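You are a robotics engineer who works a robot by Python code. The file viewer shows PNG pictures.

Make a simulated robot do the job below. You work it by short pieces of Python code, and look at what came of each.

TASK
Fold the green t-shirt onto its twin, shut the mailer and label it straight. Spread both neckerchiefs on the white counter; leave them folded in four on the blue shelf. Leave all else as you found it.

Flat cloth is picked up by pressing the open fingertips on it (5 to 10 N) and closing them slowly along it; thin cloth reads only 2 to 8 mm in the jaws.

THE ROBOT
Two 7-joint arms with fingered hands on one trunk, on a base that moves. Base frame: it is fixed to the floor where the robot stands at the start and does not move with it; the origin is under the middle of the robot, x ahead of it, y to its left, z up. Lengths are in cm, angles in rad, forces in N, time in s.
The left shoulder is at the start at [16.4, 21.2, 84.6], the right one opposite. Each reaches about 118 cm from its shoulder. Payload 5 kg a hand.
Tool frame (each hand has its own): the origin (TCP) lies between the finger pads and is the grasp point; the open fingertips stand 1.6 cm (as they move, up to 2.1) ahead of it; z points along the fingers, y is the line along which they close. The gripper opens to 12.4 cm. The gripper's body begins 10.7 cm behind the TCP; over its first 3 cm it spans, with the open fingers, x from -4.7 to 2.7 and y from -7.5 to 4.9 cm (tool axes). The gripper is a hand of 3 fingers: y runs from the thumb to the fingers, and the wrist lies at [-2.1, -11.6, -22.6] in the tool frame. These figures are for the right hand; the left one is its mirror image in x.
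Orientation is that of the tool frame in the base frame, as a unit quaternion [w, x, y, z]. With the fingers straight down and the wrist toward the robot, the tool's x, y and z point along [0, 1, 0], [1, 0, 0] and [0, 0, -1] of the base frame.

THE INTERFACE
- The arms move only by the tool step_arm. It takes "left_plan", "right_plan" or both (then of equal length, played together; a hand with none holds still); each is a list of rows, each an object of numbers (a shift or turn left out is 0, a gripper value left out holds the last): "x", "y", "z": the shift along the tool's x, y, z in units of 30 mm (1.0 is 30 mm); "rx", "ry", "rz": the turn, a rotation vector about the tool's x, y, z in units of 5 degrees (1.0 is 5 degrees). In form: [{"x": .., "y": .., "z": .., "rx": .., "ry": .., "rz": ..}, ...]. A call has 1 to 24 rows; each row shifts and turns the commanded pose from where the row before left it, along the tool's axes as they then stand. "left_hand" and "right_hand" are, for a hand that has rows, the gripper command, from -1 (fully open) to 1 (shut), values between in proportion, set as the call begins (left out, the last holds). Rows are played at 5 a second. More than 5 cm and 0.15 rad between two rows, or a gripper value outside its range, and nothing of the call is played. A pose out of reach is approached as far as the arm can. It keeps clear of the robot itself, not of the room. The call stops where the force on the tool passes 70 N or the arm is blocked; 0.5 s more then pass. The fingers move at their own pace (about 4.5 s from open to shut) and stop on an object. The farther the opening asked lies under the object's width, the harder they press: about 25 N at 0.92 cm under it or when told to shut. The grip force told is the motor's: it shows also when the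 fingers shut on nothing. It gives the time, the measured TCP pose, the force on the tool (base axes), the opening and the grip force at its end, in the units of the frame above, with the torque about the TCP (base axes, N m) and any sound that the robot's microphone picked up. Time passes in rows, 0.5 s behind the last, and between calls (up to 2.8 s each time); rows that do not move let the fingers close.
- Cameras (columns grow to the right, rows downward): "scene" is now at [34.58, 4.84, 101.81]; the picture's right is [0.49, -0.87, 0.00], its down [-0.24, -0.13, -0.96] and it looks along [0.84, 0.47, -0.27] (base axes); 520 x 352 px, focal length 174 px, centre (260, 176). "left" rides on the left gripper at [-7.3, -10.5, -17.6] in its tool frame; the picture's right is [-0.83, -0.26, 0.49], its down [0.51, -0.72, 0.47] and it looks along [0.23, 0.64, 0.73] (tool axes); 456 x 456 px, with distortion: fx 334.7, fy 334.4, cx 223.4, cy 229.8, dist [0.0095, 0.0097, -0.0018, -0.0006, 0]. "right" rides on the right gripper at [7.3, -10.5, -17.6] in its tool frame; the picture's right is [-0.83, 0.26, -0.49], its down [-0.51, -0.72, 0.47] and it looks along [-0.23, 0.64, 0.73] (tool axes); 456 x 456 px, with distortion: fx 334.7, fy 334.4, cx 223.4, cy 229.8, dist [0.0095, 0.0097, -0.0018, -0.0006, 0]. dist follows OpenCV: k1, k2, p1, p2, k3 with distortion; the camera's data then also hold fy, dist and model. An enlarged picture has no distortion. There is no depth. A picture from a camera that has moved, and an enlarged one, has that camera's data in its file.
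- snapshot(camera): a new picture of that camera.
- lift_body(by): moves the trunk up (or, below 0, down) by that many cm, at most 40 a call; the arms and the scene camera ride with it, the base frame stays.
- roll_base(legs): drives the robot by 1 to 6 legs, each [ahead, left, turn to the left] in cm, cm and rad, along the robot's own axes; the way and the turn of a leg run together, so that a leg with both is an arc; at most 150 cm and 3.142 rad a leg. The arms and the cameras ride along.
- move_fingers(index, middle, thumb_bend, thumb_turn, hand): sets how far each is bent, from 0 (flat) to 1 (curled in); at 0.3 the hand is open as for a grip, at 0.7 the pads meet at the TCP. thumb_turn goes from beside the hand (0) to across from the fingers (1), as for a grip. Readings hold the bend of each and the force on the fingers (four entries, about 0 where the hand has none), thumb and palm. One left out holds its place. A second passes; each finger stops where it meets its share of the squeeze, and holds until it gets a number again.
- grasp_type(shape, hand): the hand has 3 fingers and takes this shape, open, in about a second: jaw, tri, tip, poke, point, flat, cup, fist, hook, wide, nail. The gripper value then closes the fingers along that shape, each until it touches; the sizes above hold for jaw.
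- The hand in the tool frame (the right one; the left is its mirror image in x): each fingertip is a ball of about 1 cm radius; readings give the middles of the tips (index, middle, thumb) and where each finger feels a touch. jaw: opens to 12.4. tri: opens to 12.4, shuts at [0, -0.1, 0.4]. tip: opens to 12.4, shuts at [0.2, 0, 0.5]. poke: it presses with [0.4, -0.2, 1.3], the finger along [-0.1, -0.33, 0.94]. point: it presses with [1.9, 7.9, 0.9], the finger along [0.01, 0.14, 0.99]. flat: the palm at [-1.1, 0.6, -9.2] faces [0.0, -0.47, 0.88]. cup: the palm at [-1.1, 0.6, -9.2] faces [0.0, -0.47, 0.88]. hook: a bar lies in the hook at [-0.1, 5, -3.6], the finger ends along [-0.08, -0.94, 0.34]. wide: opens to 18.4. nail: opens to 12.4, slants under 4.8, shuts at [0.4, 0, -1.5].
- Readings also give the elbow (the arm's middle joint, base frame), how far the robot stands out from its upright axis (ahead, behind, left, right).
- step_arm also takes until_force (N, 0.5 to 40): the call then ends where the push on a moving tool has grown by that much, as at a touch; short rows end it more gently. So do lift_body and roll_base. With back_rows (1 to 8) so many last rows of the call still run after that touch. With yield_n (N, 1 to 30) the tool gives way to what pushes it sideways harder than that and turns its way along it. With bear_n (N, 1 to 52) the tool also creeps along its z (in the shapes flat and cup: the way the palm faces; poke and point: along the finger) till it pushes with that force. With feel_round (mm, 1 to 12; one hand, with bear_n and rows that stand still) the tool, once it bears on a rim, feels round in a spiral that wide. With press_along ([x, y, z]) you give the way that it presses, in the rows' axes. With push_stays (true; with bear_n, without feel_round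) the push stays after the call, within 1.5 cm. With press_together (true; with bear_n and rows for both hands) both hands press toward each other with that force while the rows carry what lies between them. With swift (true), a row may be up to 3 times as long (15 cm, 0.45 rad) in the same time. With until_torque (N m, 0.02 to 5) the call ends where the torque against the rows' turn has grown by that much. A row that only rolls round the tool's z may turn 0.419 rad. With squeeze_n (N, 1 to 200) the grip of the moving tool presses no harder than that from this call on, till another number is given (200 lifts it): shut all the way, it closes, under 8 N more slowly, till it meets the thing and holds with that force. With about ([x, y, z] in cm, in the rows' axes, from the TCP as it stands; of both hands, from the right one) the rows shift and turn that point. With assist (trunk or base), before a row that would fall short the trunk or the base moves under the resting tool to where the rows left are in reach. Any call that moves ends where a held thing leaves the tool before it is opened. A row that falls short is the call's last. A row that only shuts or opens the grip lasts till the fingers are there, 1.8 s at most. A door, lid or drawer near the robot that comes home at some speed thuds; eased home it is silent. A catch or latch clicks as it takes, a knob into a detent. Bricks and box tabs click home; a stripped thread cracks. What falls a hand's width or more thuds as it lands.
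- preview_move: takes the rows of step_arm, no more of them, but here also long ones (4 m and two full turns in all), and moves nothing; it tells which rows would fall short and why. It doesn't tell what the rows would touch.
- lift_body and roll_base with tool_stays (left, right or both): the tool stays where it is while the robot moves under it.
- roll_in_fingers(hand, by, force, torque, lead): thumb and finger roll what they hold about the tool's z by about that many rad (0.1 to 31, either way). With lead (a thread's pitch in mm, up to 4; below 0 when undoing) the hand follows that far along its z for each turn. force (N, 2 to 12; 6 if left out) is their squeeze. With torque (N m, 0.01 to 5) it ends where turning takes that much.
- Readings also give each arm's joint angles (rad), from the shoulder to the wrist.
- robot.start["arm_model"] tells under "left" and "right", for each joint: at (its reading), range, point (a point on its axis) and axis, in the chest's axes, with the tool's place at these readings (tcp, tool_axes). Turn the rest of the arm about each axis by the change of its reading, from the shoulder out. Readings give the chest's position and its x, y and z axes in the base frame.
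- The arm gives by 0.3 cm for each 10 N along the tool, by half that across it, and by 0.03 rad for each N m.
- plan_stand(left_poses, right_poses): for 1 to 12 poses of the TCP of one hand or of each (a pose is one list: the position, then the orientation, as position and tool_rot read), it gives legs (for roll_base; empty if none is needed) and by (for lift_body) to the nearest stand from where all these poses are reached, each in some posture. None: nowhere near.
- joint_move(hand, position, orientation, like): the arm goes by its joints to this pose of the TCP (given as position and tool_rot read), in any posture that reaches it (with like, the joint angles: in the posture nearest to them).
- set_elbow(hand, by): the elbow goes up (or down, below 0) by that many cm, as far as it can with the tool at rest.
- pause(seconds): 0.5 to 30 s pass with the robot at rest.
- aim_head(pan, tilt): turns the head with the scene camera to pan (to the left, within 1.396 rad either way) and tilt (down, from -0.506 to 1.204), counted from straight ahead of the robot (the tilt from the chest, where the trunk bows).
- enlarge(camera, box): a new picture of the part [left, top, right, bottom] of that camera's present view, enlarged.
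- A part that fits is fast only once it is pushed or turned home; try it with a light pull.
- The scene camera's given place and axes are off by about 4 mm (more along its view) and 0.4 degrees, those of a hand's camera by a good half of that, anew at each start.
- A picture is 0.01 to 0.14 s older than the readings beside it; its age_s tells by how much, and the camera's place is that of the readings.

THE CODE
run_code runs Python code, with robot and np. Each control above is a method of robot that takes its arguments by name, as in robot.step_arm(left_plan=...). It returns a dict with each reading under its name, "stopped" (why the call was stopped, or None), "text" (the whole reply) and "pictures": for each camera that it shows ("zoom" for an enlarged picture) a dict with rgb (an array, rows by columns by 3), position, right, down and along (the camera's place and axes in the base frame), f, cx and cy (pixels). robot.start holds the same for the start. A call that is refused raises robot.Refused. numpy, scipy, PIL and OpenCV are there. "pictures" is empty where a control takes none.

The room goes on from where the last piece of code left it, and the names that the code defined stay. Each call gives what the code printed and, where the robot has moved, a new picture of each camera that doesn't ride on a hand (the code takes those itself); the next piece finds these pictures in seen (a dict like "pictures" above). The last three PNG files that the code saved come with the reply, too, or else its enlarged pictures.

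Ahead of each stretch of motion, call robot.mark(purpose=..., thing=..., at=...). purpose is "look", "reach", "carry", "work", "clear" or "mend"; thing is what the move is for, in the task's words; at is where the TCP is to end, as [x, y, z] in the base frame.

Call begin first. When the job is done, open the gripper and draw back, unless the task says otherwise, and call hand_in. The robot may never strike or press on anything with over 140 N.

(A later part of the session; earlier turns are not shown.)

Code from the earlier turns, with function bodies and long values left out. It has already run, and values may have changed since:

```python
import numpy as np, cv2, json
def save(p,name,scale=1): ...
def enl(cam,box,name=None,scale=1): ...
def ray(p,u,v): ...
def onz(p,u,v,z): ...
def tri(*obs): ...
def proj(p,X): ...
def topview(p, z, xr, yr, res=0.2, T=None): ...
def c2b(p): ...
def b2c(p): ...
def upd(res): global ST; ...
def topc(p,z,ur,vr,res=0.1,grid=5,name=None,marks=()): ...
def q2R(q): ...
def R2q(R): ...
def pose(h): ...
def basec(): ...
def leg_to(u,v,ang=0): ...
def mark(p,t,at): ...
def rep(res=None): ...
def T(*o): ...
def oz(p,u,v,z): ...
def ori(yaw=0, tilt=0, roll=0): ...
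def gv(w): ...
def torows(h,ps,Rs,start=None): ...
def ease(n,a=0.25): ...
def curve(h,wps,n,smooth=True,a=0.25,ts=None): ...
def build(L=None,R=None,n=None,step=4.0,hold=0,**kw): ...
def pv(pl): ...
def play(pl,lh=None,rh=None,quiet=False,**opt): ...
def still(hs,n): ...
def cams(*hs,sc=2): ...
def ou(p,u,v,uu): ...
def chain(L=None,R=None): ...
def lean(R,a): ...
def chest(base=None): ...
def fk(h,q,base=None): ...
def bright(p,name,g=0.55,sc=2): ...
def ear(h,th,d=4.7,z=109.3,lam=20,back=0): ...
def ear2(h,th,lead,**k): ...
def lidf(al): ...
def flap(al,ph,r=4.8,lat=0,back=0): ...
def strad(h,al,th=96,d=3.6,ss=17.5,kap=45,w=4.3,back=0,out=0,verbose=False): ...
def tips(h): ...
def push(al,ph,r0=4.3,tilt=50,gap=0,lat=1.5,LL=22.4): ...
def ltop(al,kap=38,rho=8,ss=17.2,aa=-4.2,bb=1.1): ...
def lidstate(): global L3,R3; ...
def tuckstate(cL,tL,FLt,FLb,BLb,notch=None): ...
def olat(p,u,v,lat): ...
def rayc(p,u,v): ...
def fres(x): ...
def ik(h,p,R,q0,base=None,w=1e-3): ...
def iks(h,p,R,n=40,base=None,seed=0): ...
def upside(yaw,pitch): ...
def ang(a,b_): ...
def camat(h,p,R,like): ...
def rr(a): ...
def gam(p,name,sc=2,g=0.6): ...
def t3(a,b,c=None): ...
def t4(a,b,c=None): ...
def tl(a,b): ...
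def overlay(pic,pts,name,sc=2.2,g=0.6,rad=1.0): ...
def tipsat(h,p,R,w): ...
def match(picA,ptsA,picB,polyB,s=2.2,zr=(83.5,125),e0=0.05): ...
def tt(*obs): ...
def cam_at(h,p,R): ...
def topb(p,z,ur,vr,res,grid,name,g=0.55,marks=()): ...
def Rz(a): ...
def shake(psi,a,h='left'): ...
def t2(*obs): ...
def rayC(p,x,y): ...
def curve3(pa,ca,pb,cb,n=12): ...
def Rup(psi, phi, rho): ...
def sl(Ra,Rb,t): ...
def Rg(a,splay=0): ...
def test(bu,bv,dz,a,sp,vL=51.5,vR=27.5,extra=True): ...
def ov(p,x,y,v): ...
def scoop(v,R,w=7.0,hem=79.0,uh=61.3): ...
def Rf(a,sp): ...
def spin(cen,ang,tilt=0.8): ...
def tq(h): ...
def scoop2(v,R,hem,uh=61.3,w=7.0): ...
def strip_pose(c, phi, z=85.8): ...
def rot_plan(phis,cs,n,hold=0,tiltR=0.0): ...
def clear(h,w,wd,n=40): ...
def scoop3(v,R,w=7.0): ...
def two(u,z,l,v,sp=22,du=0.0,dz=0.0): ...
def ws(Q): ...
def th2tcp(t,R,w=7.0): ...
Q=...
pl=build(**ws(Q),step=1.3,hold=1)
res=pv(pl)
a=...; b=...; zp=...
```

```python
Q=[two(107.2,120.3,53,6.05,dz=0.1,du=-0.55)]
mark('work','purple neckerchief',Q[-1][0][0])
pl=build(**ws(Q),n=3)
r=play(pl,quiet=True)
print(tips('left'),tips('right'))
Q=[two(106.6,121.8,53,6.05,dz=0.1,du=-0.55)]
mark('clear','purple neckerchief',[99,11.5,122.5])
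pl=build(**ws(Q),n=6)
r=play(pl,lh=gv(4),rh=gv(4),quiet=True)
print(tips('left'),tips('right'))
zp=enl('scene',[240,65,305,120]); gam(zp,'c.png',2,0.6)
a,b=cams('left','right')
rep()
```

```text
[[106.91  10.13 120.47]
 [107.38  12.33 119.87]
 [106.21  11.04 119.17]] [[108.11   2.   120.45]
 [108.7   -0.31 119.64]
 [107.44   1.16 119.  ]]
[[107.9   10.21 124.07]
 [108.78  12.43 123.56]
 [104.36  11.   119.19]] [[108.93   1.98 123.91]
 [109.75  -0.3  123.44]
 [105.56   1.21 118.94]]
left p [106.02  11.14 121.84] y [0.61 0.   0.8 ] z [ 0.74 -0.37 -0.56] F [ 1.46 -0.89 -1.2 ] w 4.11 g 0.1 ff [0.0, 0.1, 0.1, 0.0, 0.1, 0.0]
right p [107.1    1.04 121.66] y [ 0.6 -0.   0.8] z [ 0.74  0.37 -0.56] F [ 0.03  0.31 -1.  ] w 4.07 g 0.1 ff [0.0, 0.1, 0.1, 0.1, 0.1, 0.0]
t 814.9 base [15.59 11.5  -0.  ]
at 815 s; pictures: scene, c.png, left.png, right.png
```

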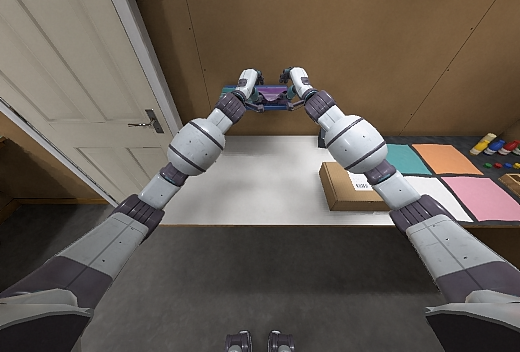

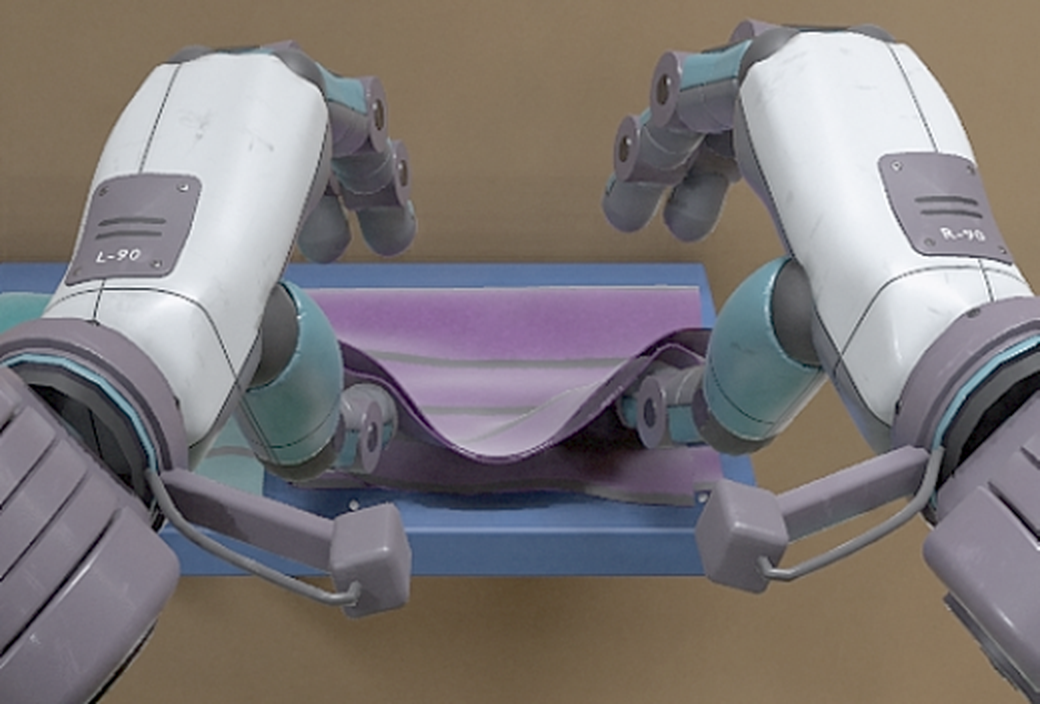

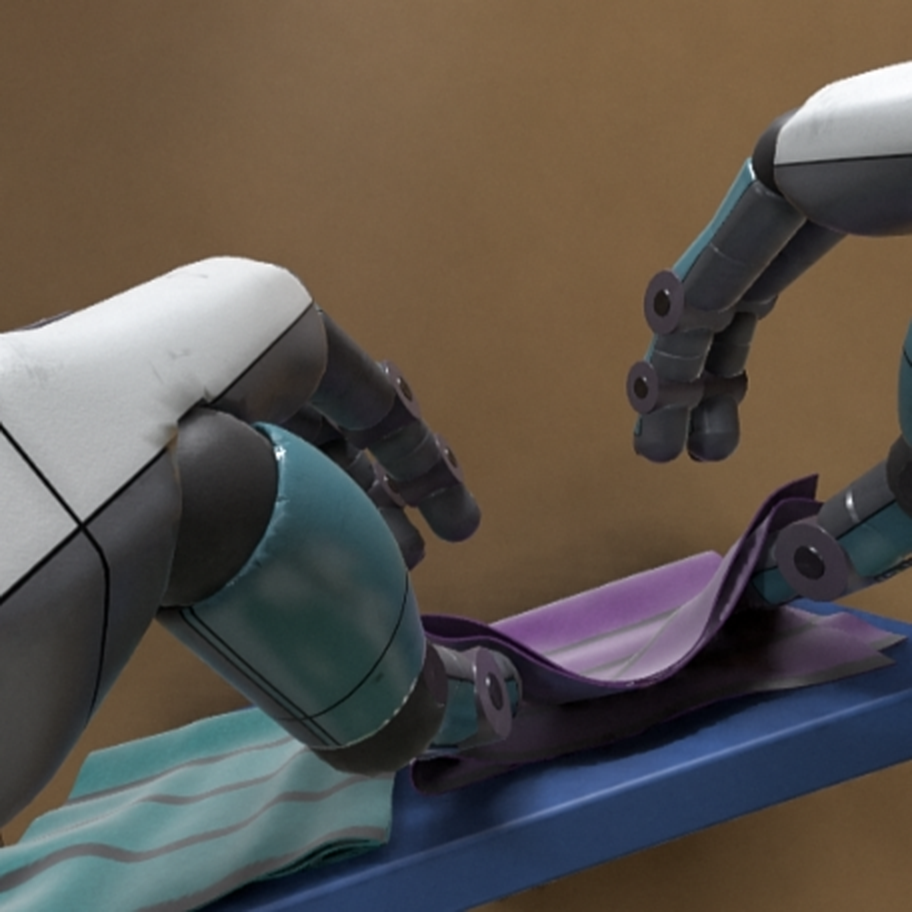

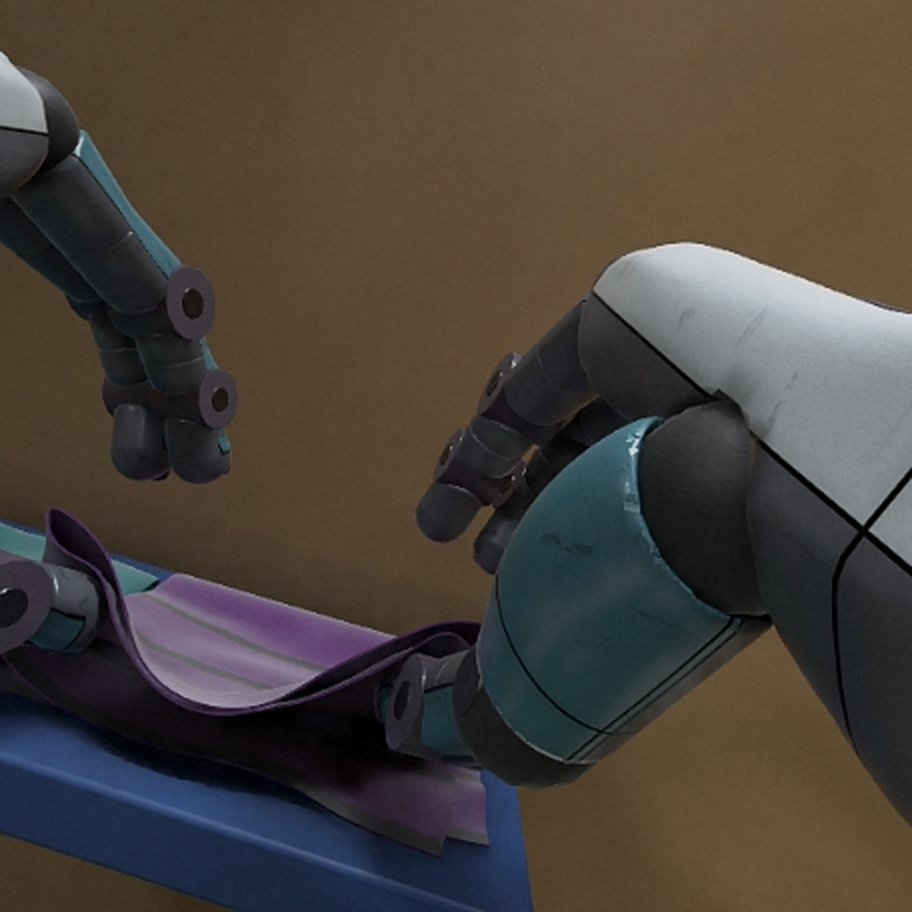

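```python
pL,RLc=pose('left'); pR,RRc=pose('right')
L=[(pL+[-2.2,0.7,-0.3],RLc),(pL+[-6.0,2.0,0.3],RLc),(pL+[-12.0,5.0,3.0],Rf(45,-20))]
Rw=[(pR+[-2.6,-0.7,-0.3],RRc),(pR+[-6.8,-2.0,0.3],RRc),(pR+[-13.0,-5.0,3.0],Rf(45,20))]
mark('clear','purple neckerchief',L[-1][0])
pl=build(L=L,R=Rw,step=1.6,hold=1)
r=play(pl,quiet=True)
zp=enl('scene',[212,72,300,122]); gam(zp,'c.png',2,0.6)
a,b=cams('left','right')
rep()
```

```text
left p [ 94.02  16.09 124.82] y [0.71 0.   0.71] z [ 0.67 -0.34 -0.66] F [ 1.92 -1.1  -1.  ] w 4.11 g 0.2 ff [0.0, 0.0, 0.0, 0.1, 0.1, 0.1]
right p [ 94.14  -3.99 124.65] y [0.71 0.   0.7 ] z [ 0.66  0.34 -0.67] F [ 0.36  0.06 -0.4 ] w 4.07 g 0.1 ff [0.0, 0.0, 0.0, 0.0, 0.0, 0.0]
t 817.8 base [15.59 11.5  -0.  ]
at 818 s; pictures: scene, c.png, left.png, right.png
```

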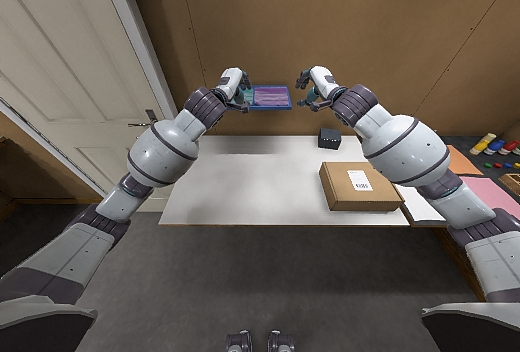

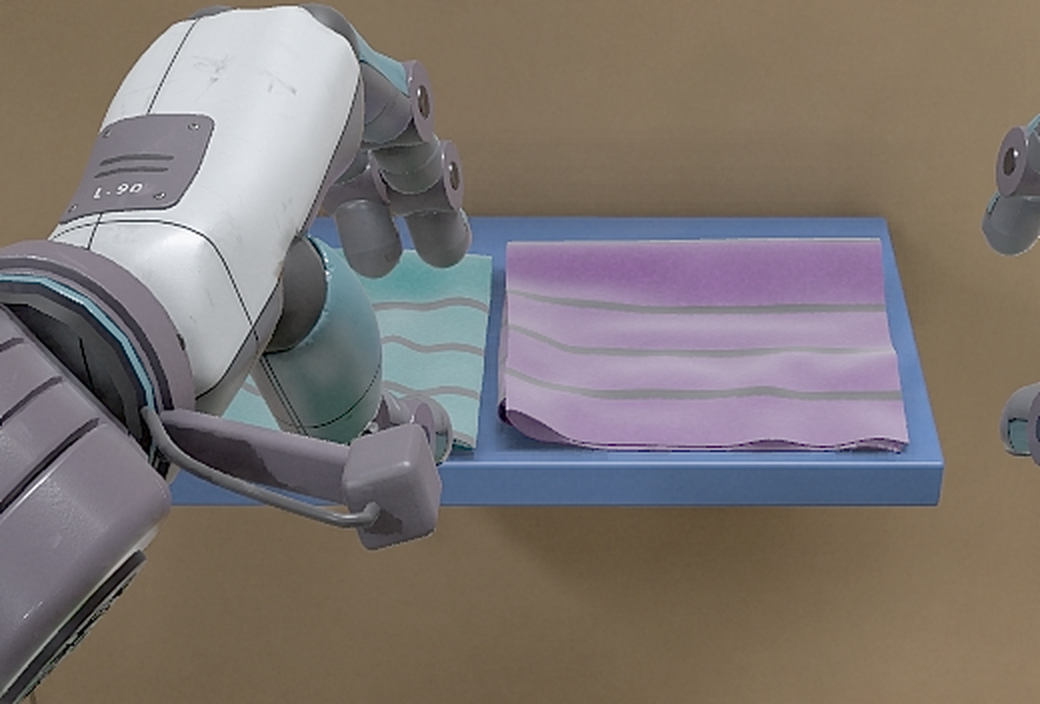

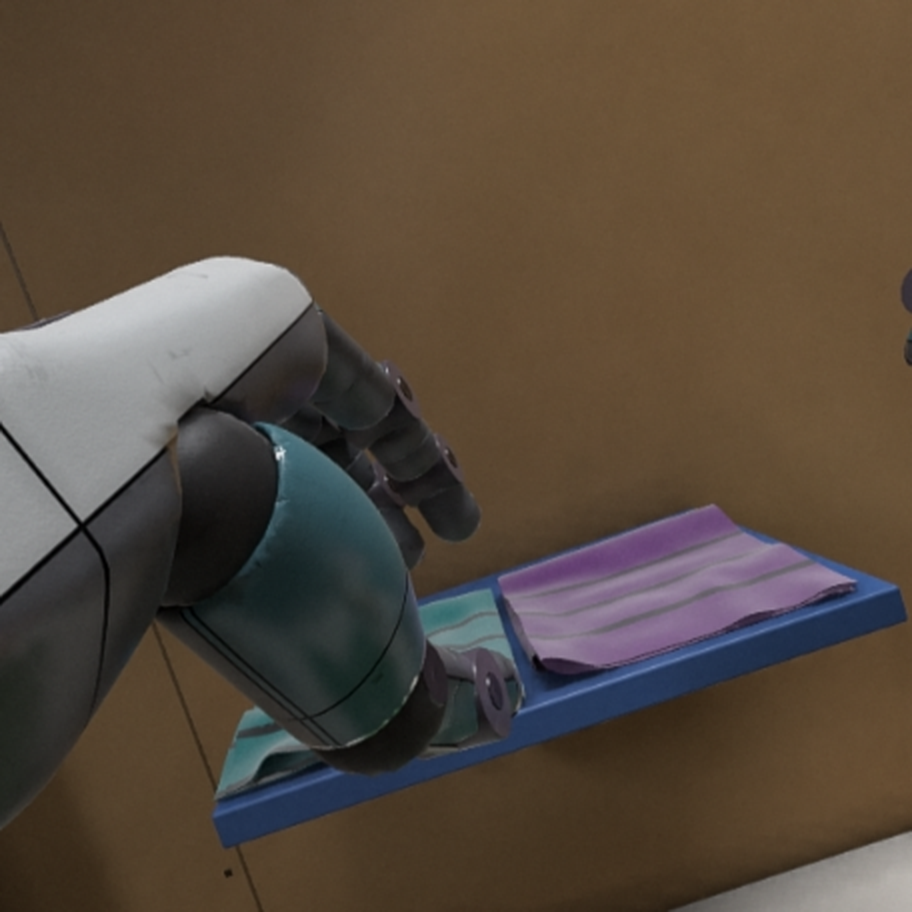

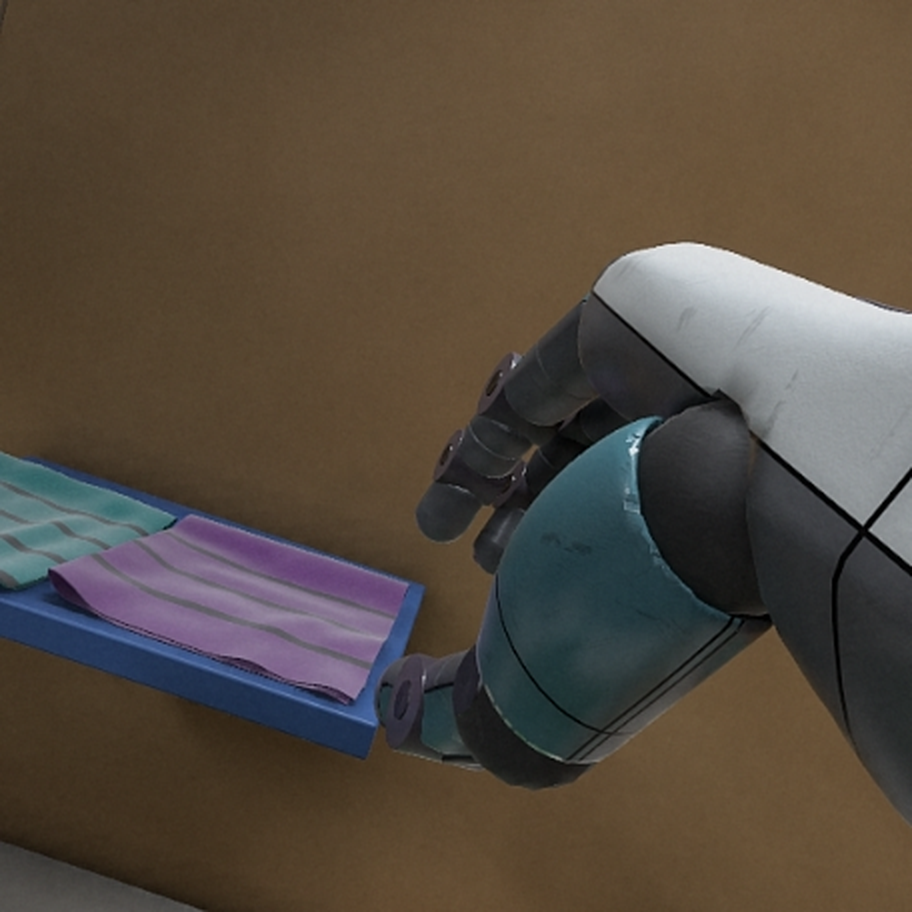

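```python
L=[(np.array([80,26,122.0]),Rf(45,-14)),(np.array([62,36,113.0]),Rf(45,-8))]
Rw=[(np.array([80,-9,122.0]),Rf(45,14)),(np.array([62,-13,113.0]),Rf(45,8))]
mark('clear','neckerchiefs',L[-1][0])
pl=build(L=L,R=Rw,step=3.5,hold=1)
res=pv(pl)
if 'every row is in reach' in res['text']:
    r=play(pl,lh=-1,rh=-1)
    zp=enl('scene',[212,72,300,122]); gam(zp,'c.png',2,0.6)
    z1=enl('scene',[213,82,258,112]); gam(z1,'a.png',2,0.6)
    z2=enl('scene',[305,145,420,225]); gam(z2,'b.png',2,0.8)
```

```text
preview 16 rows: left hand would fall short: row 9, 10, 11, 12, 13, 14, 15 (row 9: joint 4 at its end (1 is at the shoulder); short by 0.8 cm and 0.0 rad; the last pose is in reach with the trunk moved by -50.0 cm; with assist the robot looks for a place from which the rows are in reach)
right hand would fall short: row 9, 10, 11, 12, 13, 14, 15 (row 9: joint 4 at its end (1 is at the shoulder); short by 0.3 cm and 0.0 rad; the last pose is in reach with the trunk moved by -50.0 cm; with assist the robot looks for a place from which the rows are in reach)
left fingertips at the last pose, as now bent (base frame): [[43.8, 58.9, 114.8], [43.1, 61.1, 114.6], [39.6, 57.8, 110.6]]
right fingertips at the last pose, as now bent (base frame): [[63.5, 15.9, 114.8], [64.8, 13.8, 114.6], [60.0, 13.4, 110.5]]
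at 818 s; pictures: scene
```

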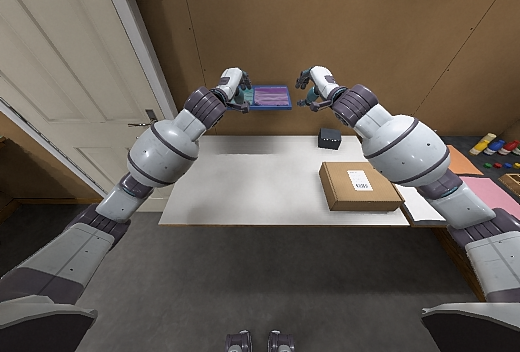

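```python
z2=enl('scene',[305,145,420,225]); gam(z2,'b.png',2,0.8)
L=[(np.array([83,24,119.0]),Rf(42,-14)),(np.array([70,32,102.0]),Rf(35,-6))]
Rw=[(np.array([83,-5,119.0]),Rf(42,14)),(np.array([70,-5,102.0]),Rf(35,6))]
pl=build(L=L,R=Rw,step=3.5,hold=1)
res=pv(pl)
if 'every row is in reach' in res['text']:
    mark('clear','neckerchiefs',L[-1][0])
    r=play(pl,lh=-1,rh=-1)
    zp=enl('scene',[212,72,300,122]); gam(zp,'c.png',2,0.6)
    z1=enl('scene',[213,82,258,112]); gam(z1,'a.png',2,0.6)
```

```text
preview 15 rows: every row is in reach
left fingertips at the last pose, as now bent (base frame): [[53.0, 58.7, 103.3], [52.2, 61.0, 103.2], [48.2, 57.4, 100.0]]
right fingertips at the last pose, as now bent (base frame): [[67.7, 26.7, 103.3], [69.0, 24.5, 103.2], [63.6, 23.8, 99.9]]
  > left joints allow a turn about the tool's z of: [1.047, -2.094]
  > right joints allow a turn about the tool's z of: [2.094, -5.236]
  > stops so far: 1, the hardest at 73 N
left p [ 70.09  32.   102.  ] y [ 0.82 -0.    0.58] z [ 0.57 -0.11 -0.81] F [ 1.8 -1.6 -1.2] w 12.25 g 0.0 ff [0.0, 0.0, 0.0, 0.0, 0.0, 0.1]
right p [ 69.99  -4.97 101.97] y [0.82 0.   0.57] z [ 0.57  0.1  -0.81] F [ 0.53  0.2  -1.1 ] w 11.62 g 0.0 ff [0.1, 0.1, 0.0, 0.0, 0.0, 0.0]
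t 821.1 base [15.59 11.5  -0.  ]
at 822 s; pictures: scene, b.png, c.png, a.png
```

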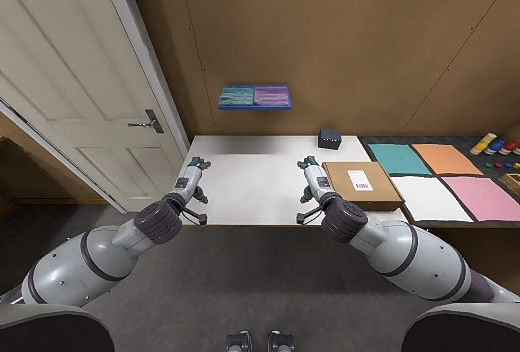

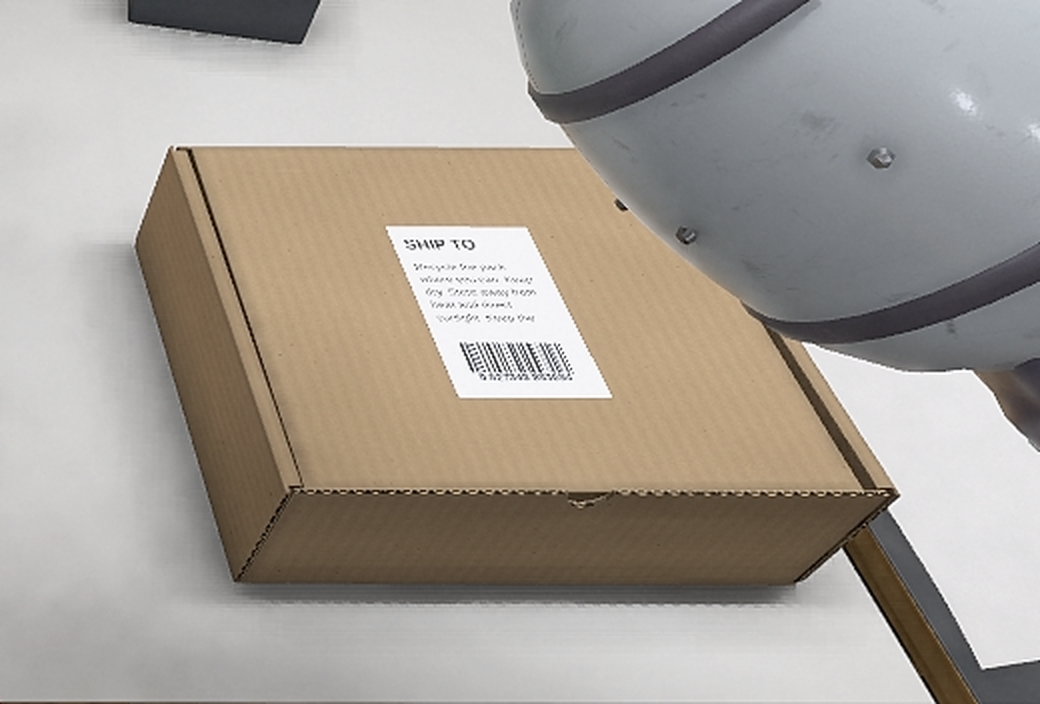

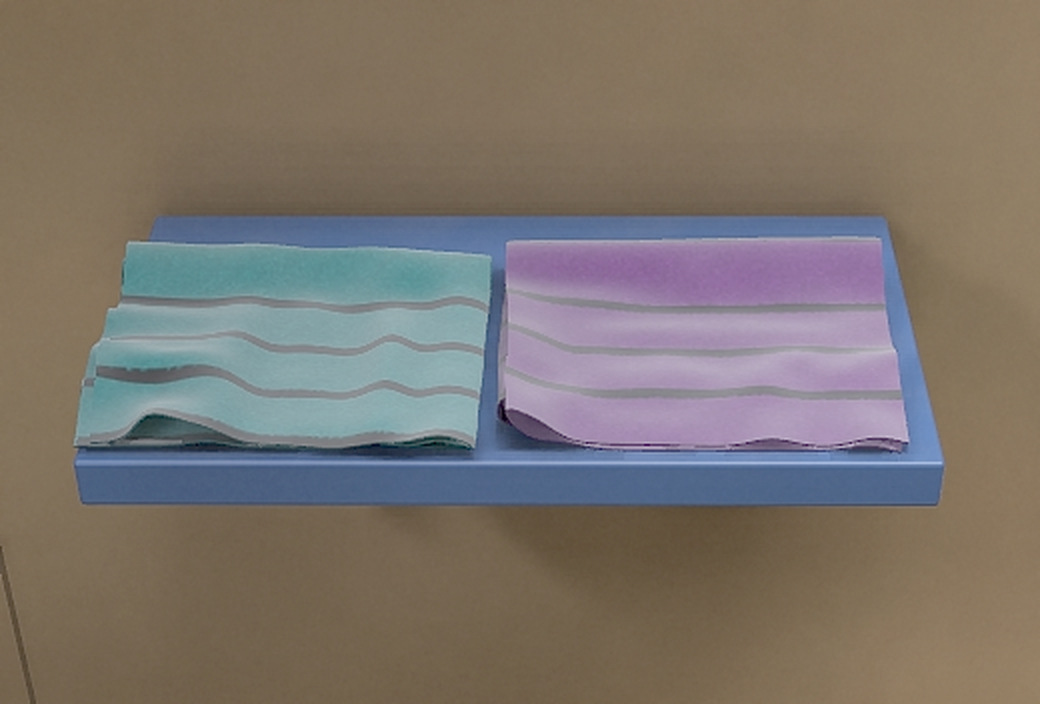

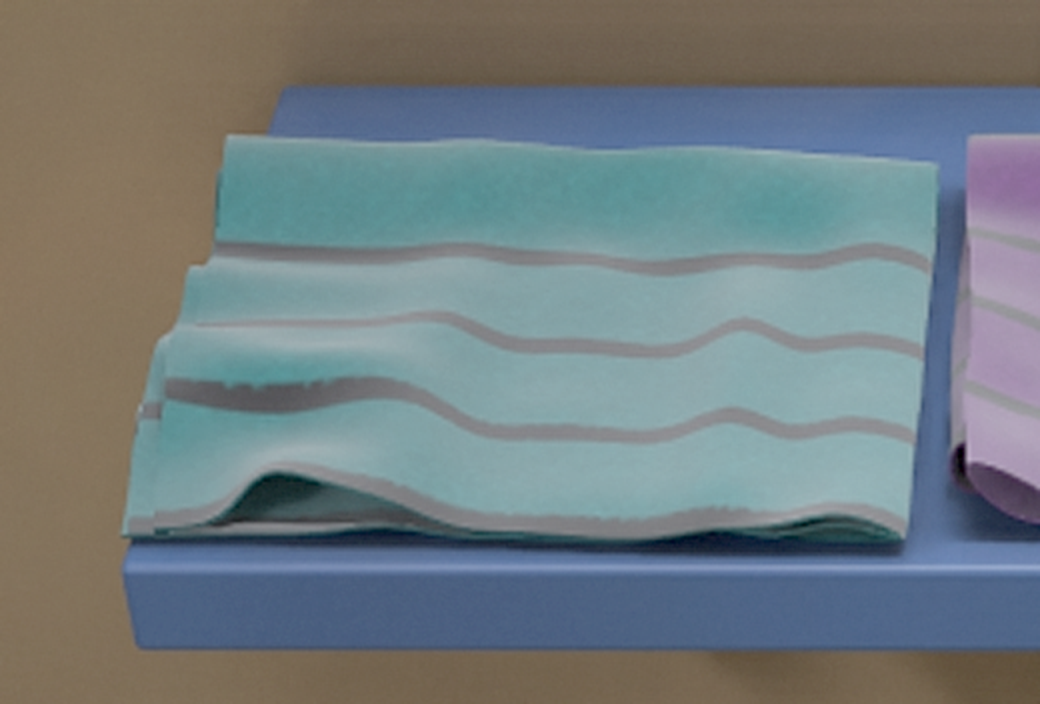

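```python
print('shelf L edge',oz(z1,124/2,568/2,115.3).round(2),oz(z1,284/2,88/2,115.3).round(2))
for n,(x,y,zs) in dict(FL=(122,535,(115.4,115.7)),m1=(138,412,(115.5,116)),m2=(160,338,(115.5,116.5)),m3=(190,267,(116,117)),BL=(227,136,(116,117)),BR=(937,165,(115.7,116.3)),FR=(903,540,(115.4,115.6))).items():
    print(n,[oz(z1,x/2,y/2,z_).round(1) for z_ in zs])
print(b2c(z1['position']))
topb(zp,115.7,(99,127),(-6,33),0.04,5,'c.png',g=0.6)
a,b=cams('left','right')
```

```text
shelf L edge [102.17  29.7  115.3 ] [124.44  29.54 115.3 ]
FL [array([103.3,  29.9, 115.4]), array([102.7,  29.7, 115.7])]
m1 [array([108.2,  30.3, 115.5]), array([107.1,  30.1, 116. ])]
m2 [array([111.4,  30.4, 115.5]), array([109.2,  29.9, 116.5])]
m3 [array([113.6,  30. , 116. ]), array([111.3,  29.5, 117. ])]
BL [array([120.1,  30.1, 116. ]), array([117.6,  29.6, 117. ])]
BR [array([119.3,  14.6, 115.7]), array([117.8,  14.6, 116.3])]
FR [array([103. ,  14.9, 115.4]), array([102.6,  14.9, 115.6])]
[ 28.59  11.52 152.77]
at 824 s; pictures: c.png, left.png, right.png
```

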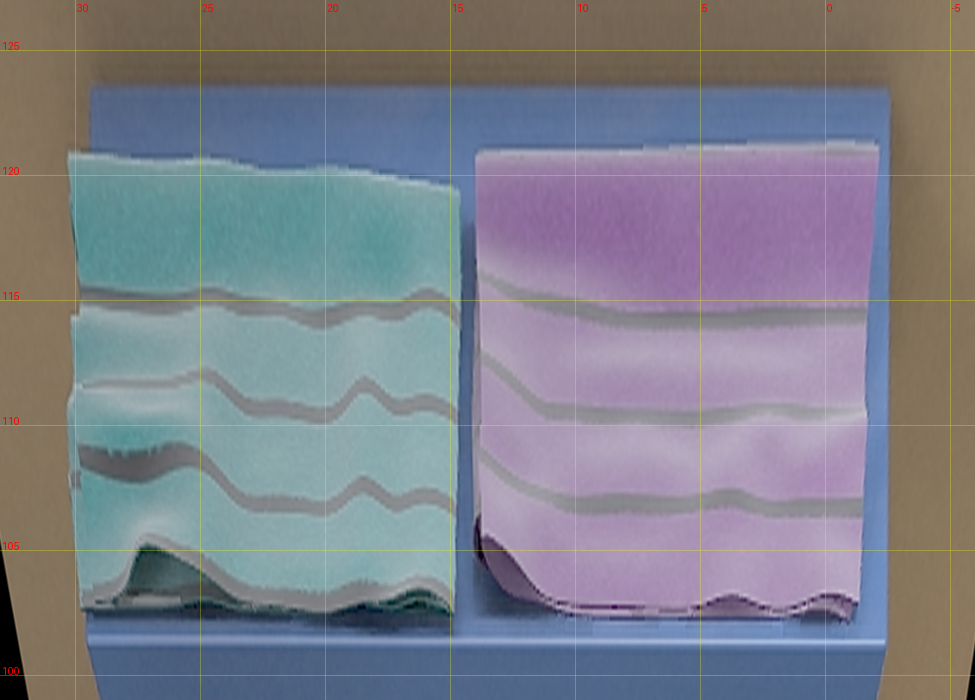

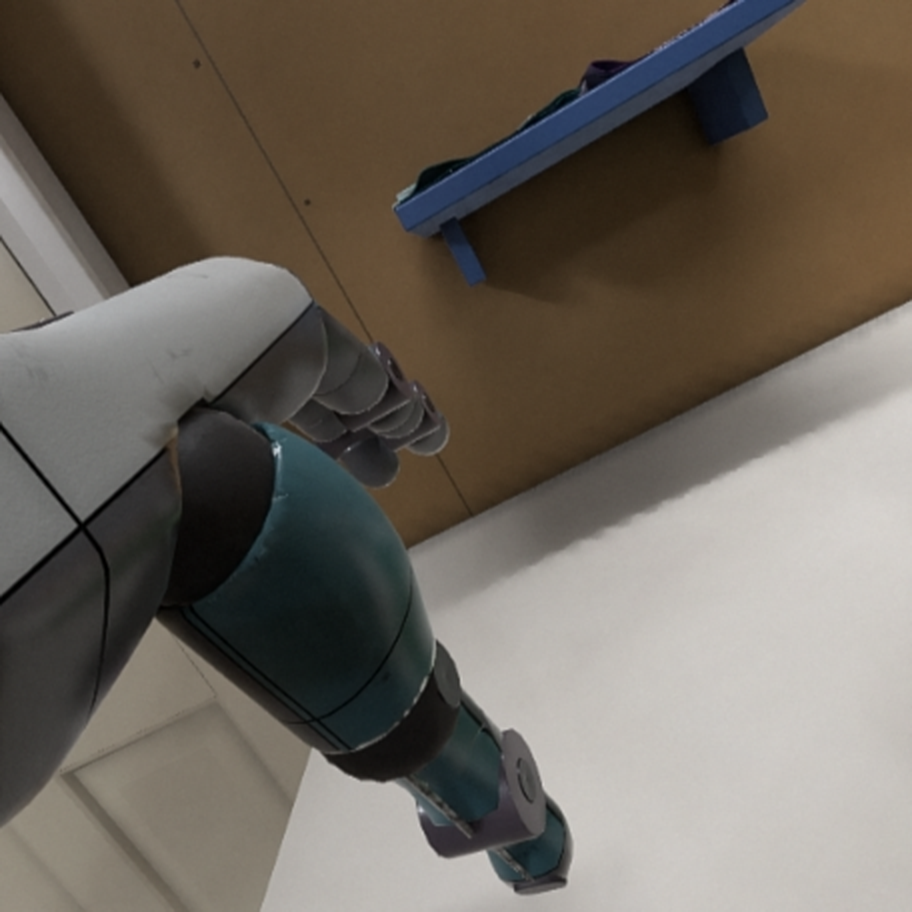

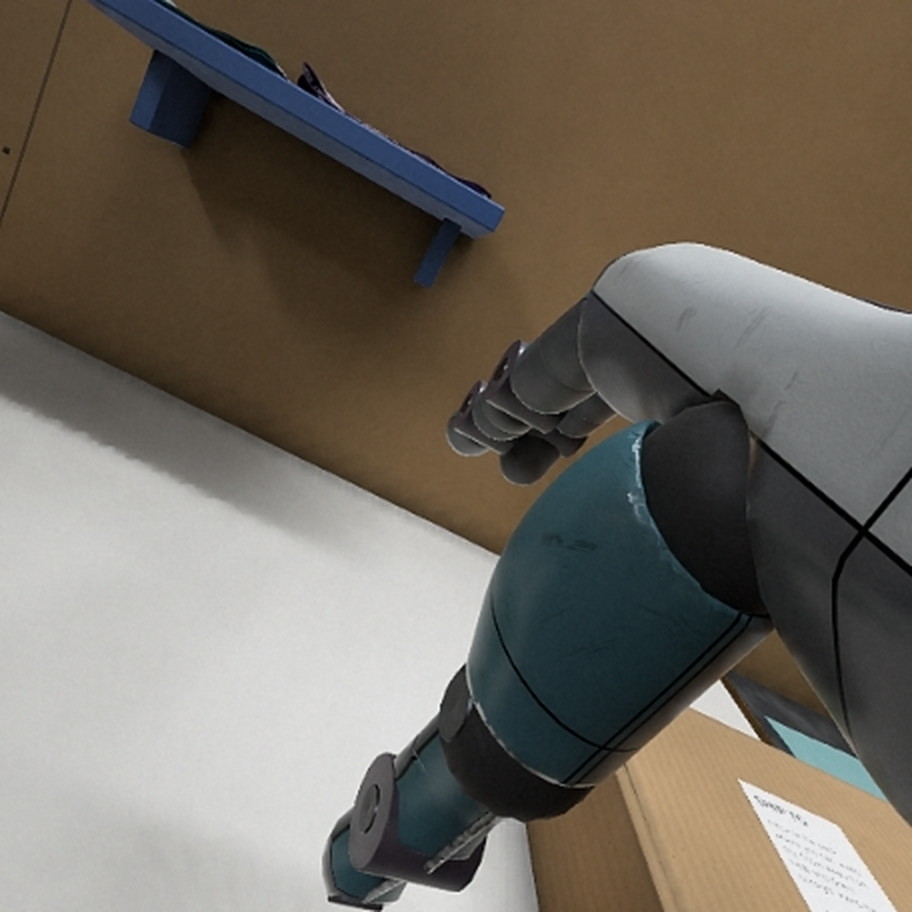

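Request:
hand_in()

```text
Handed in.
```

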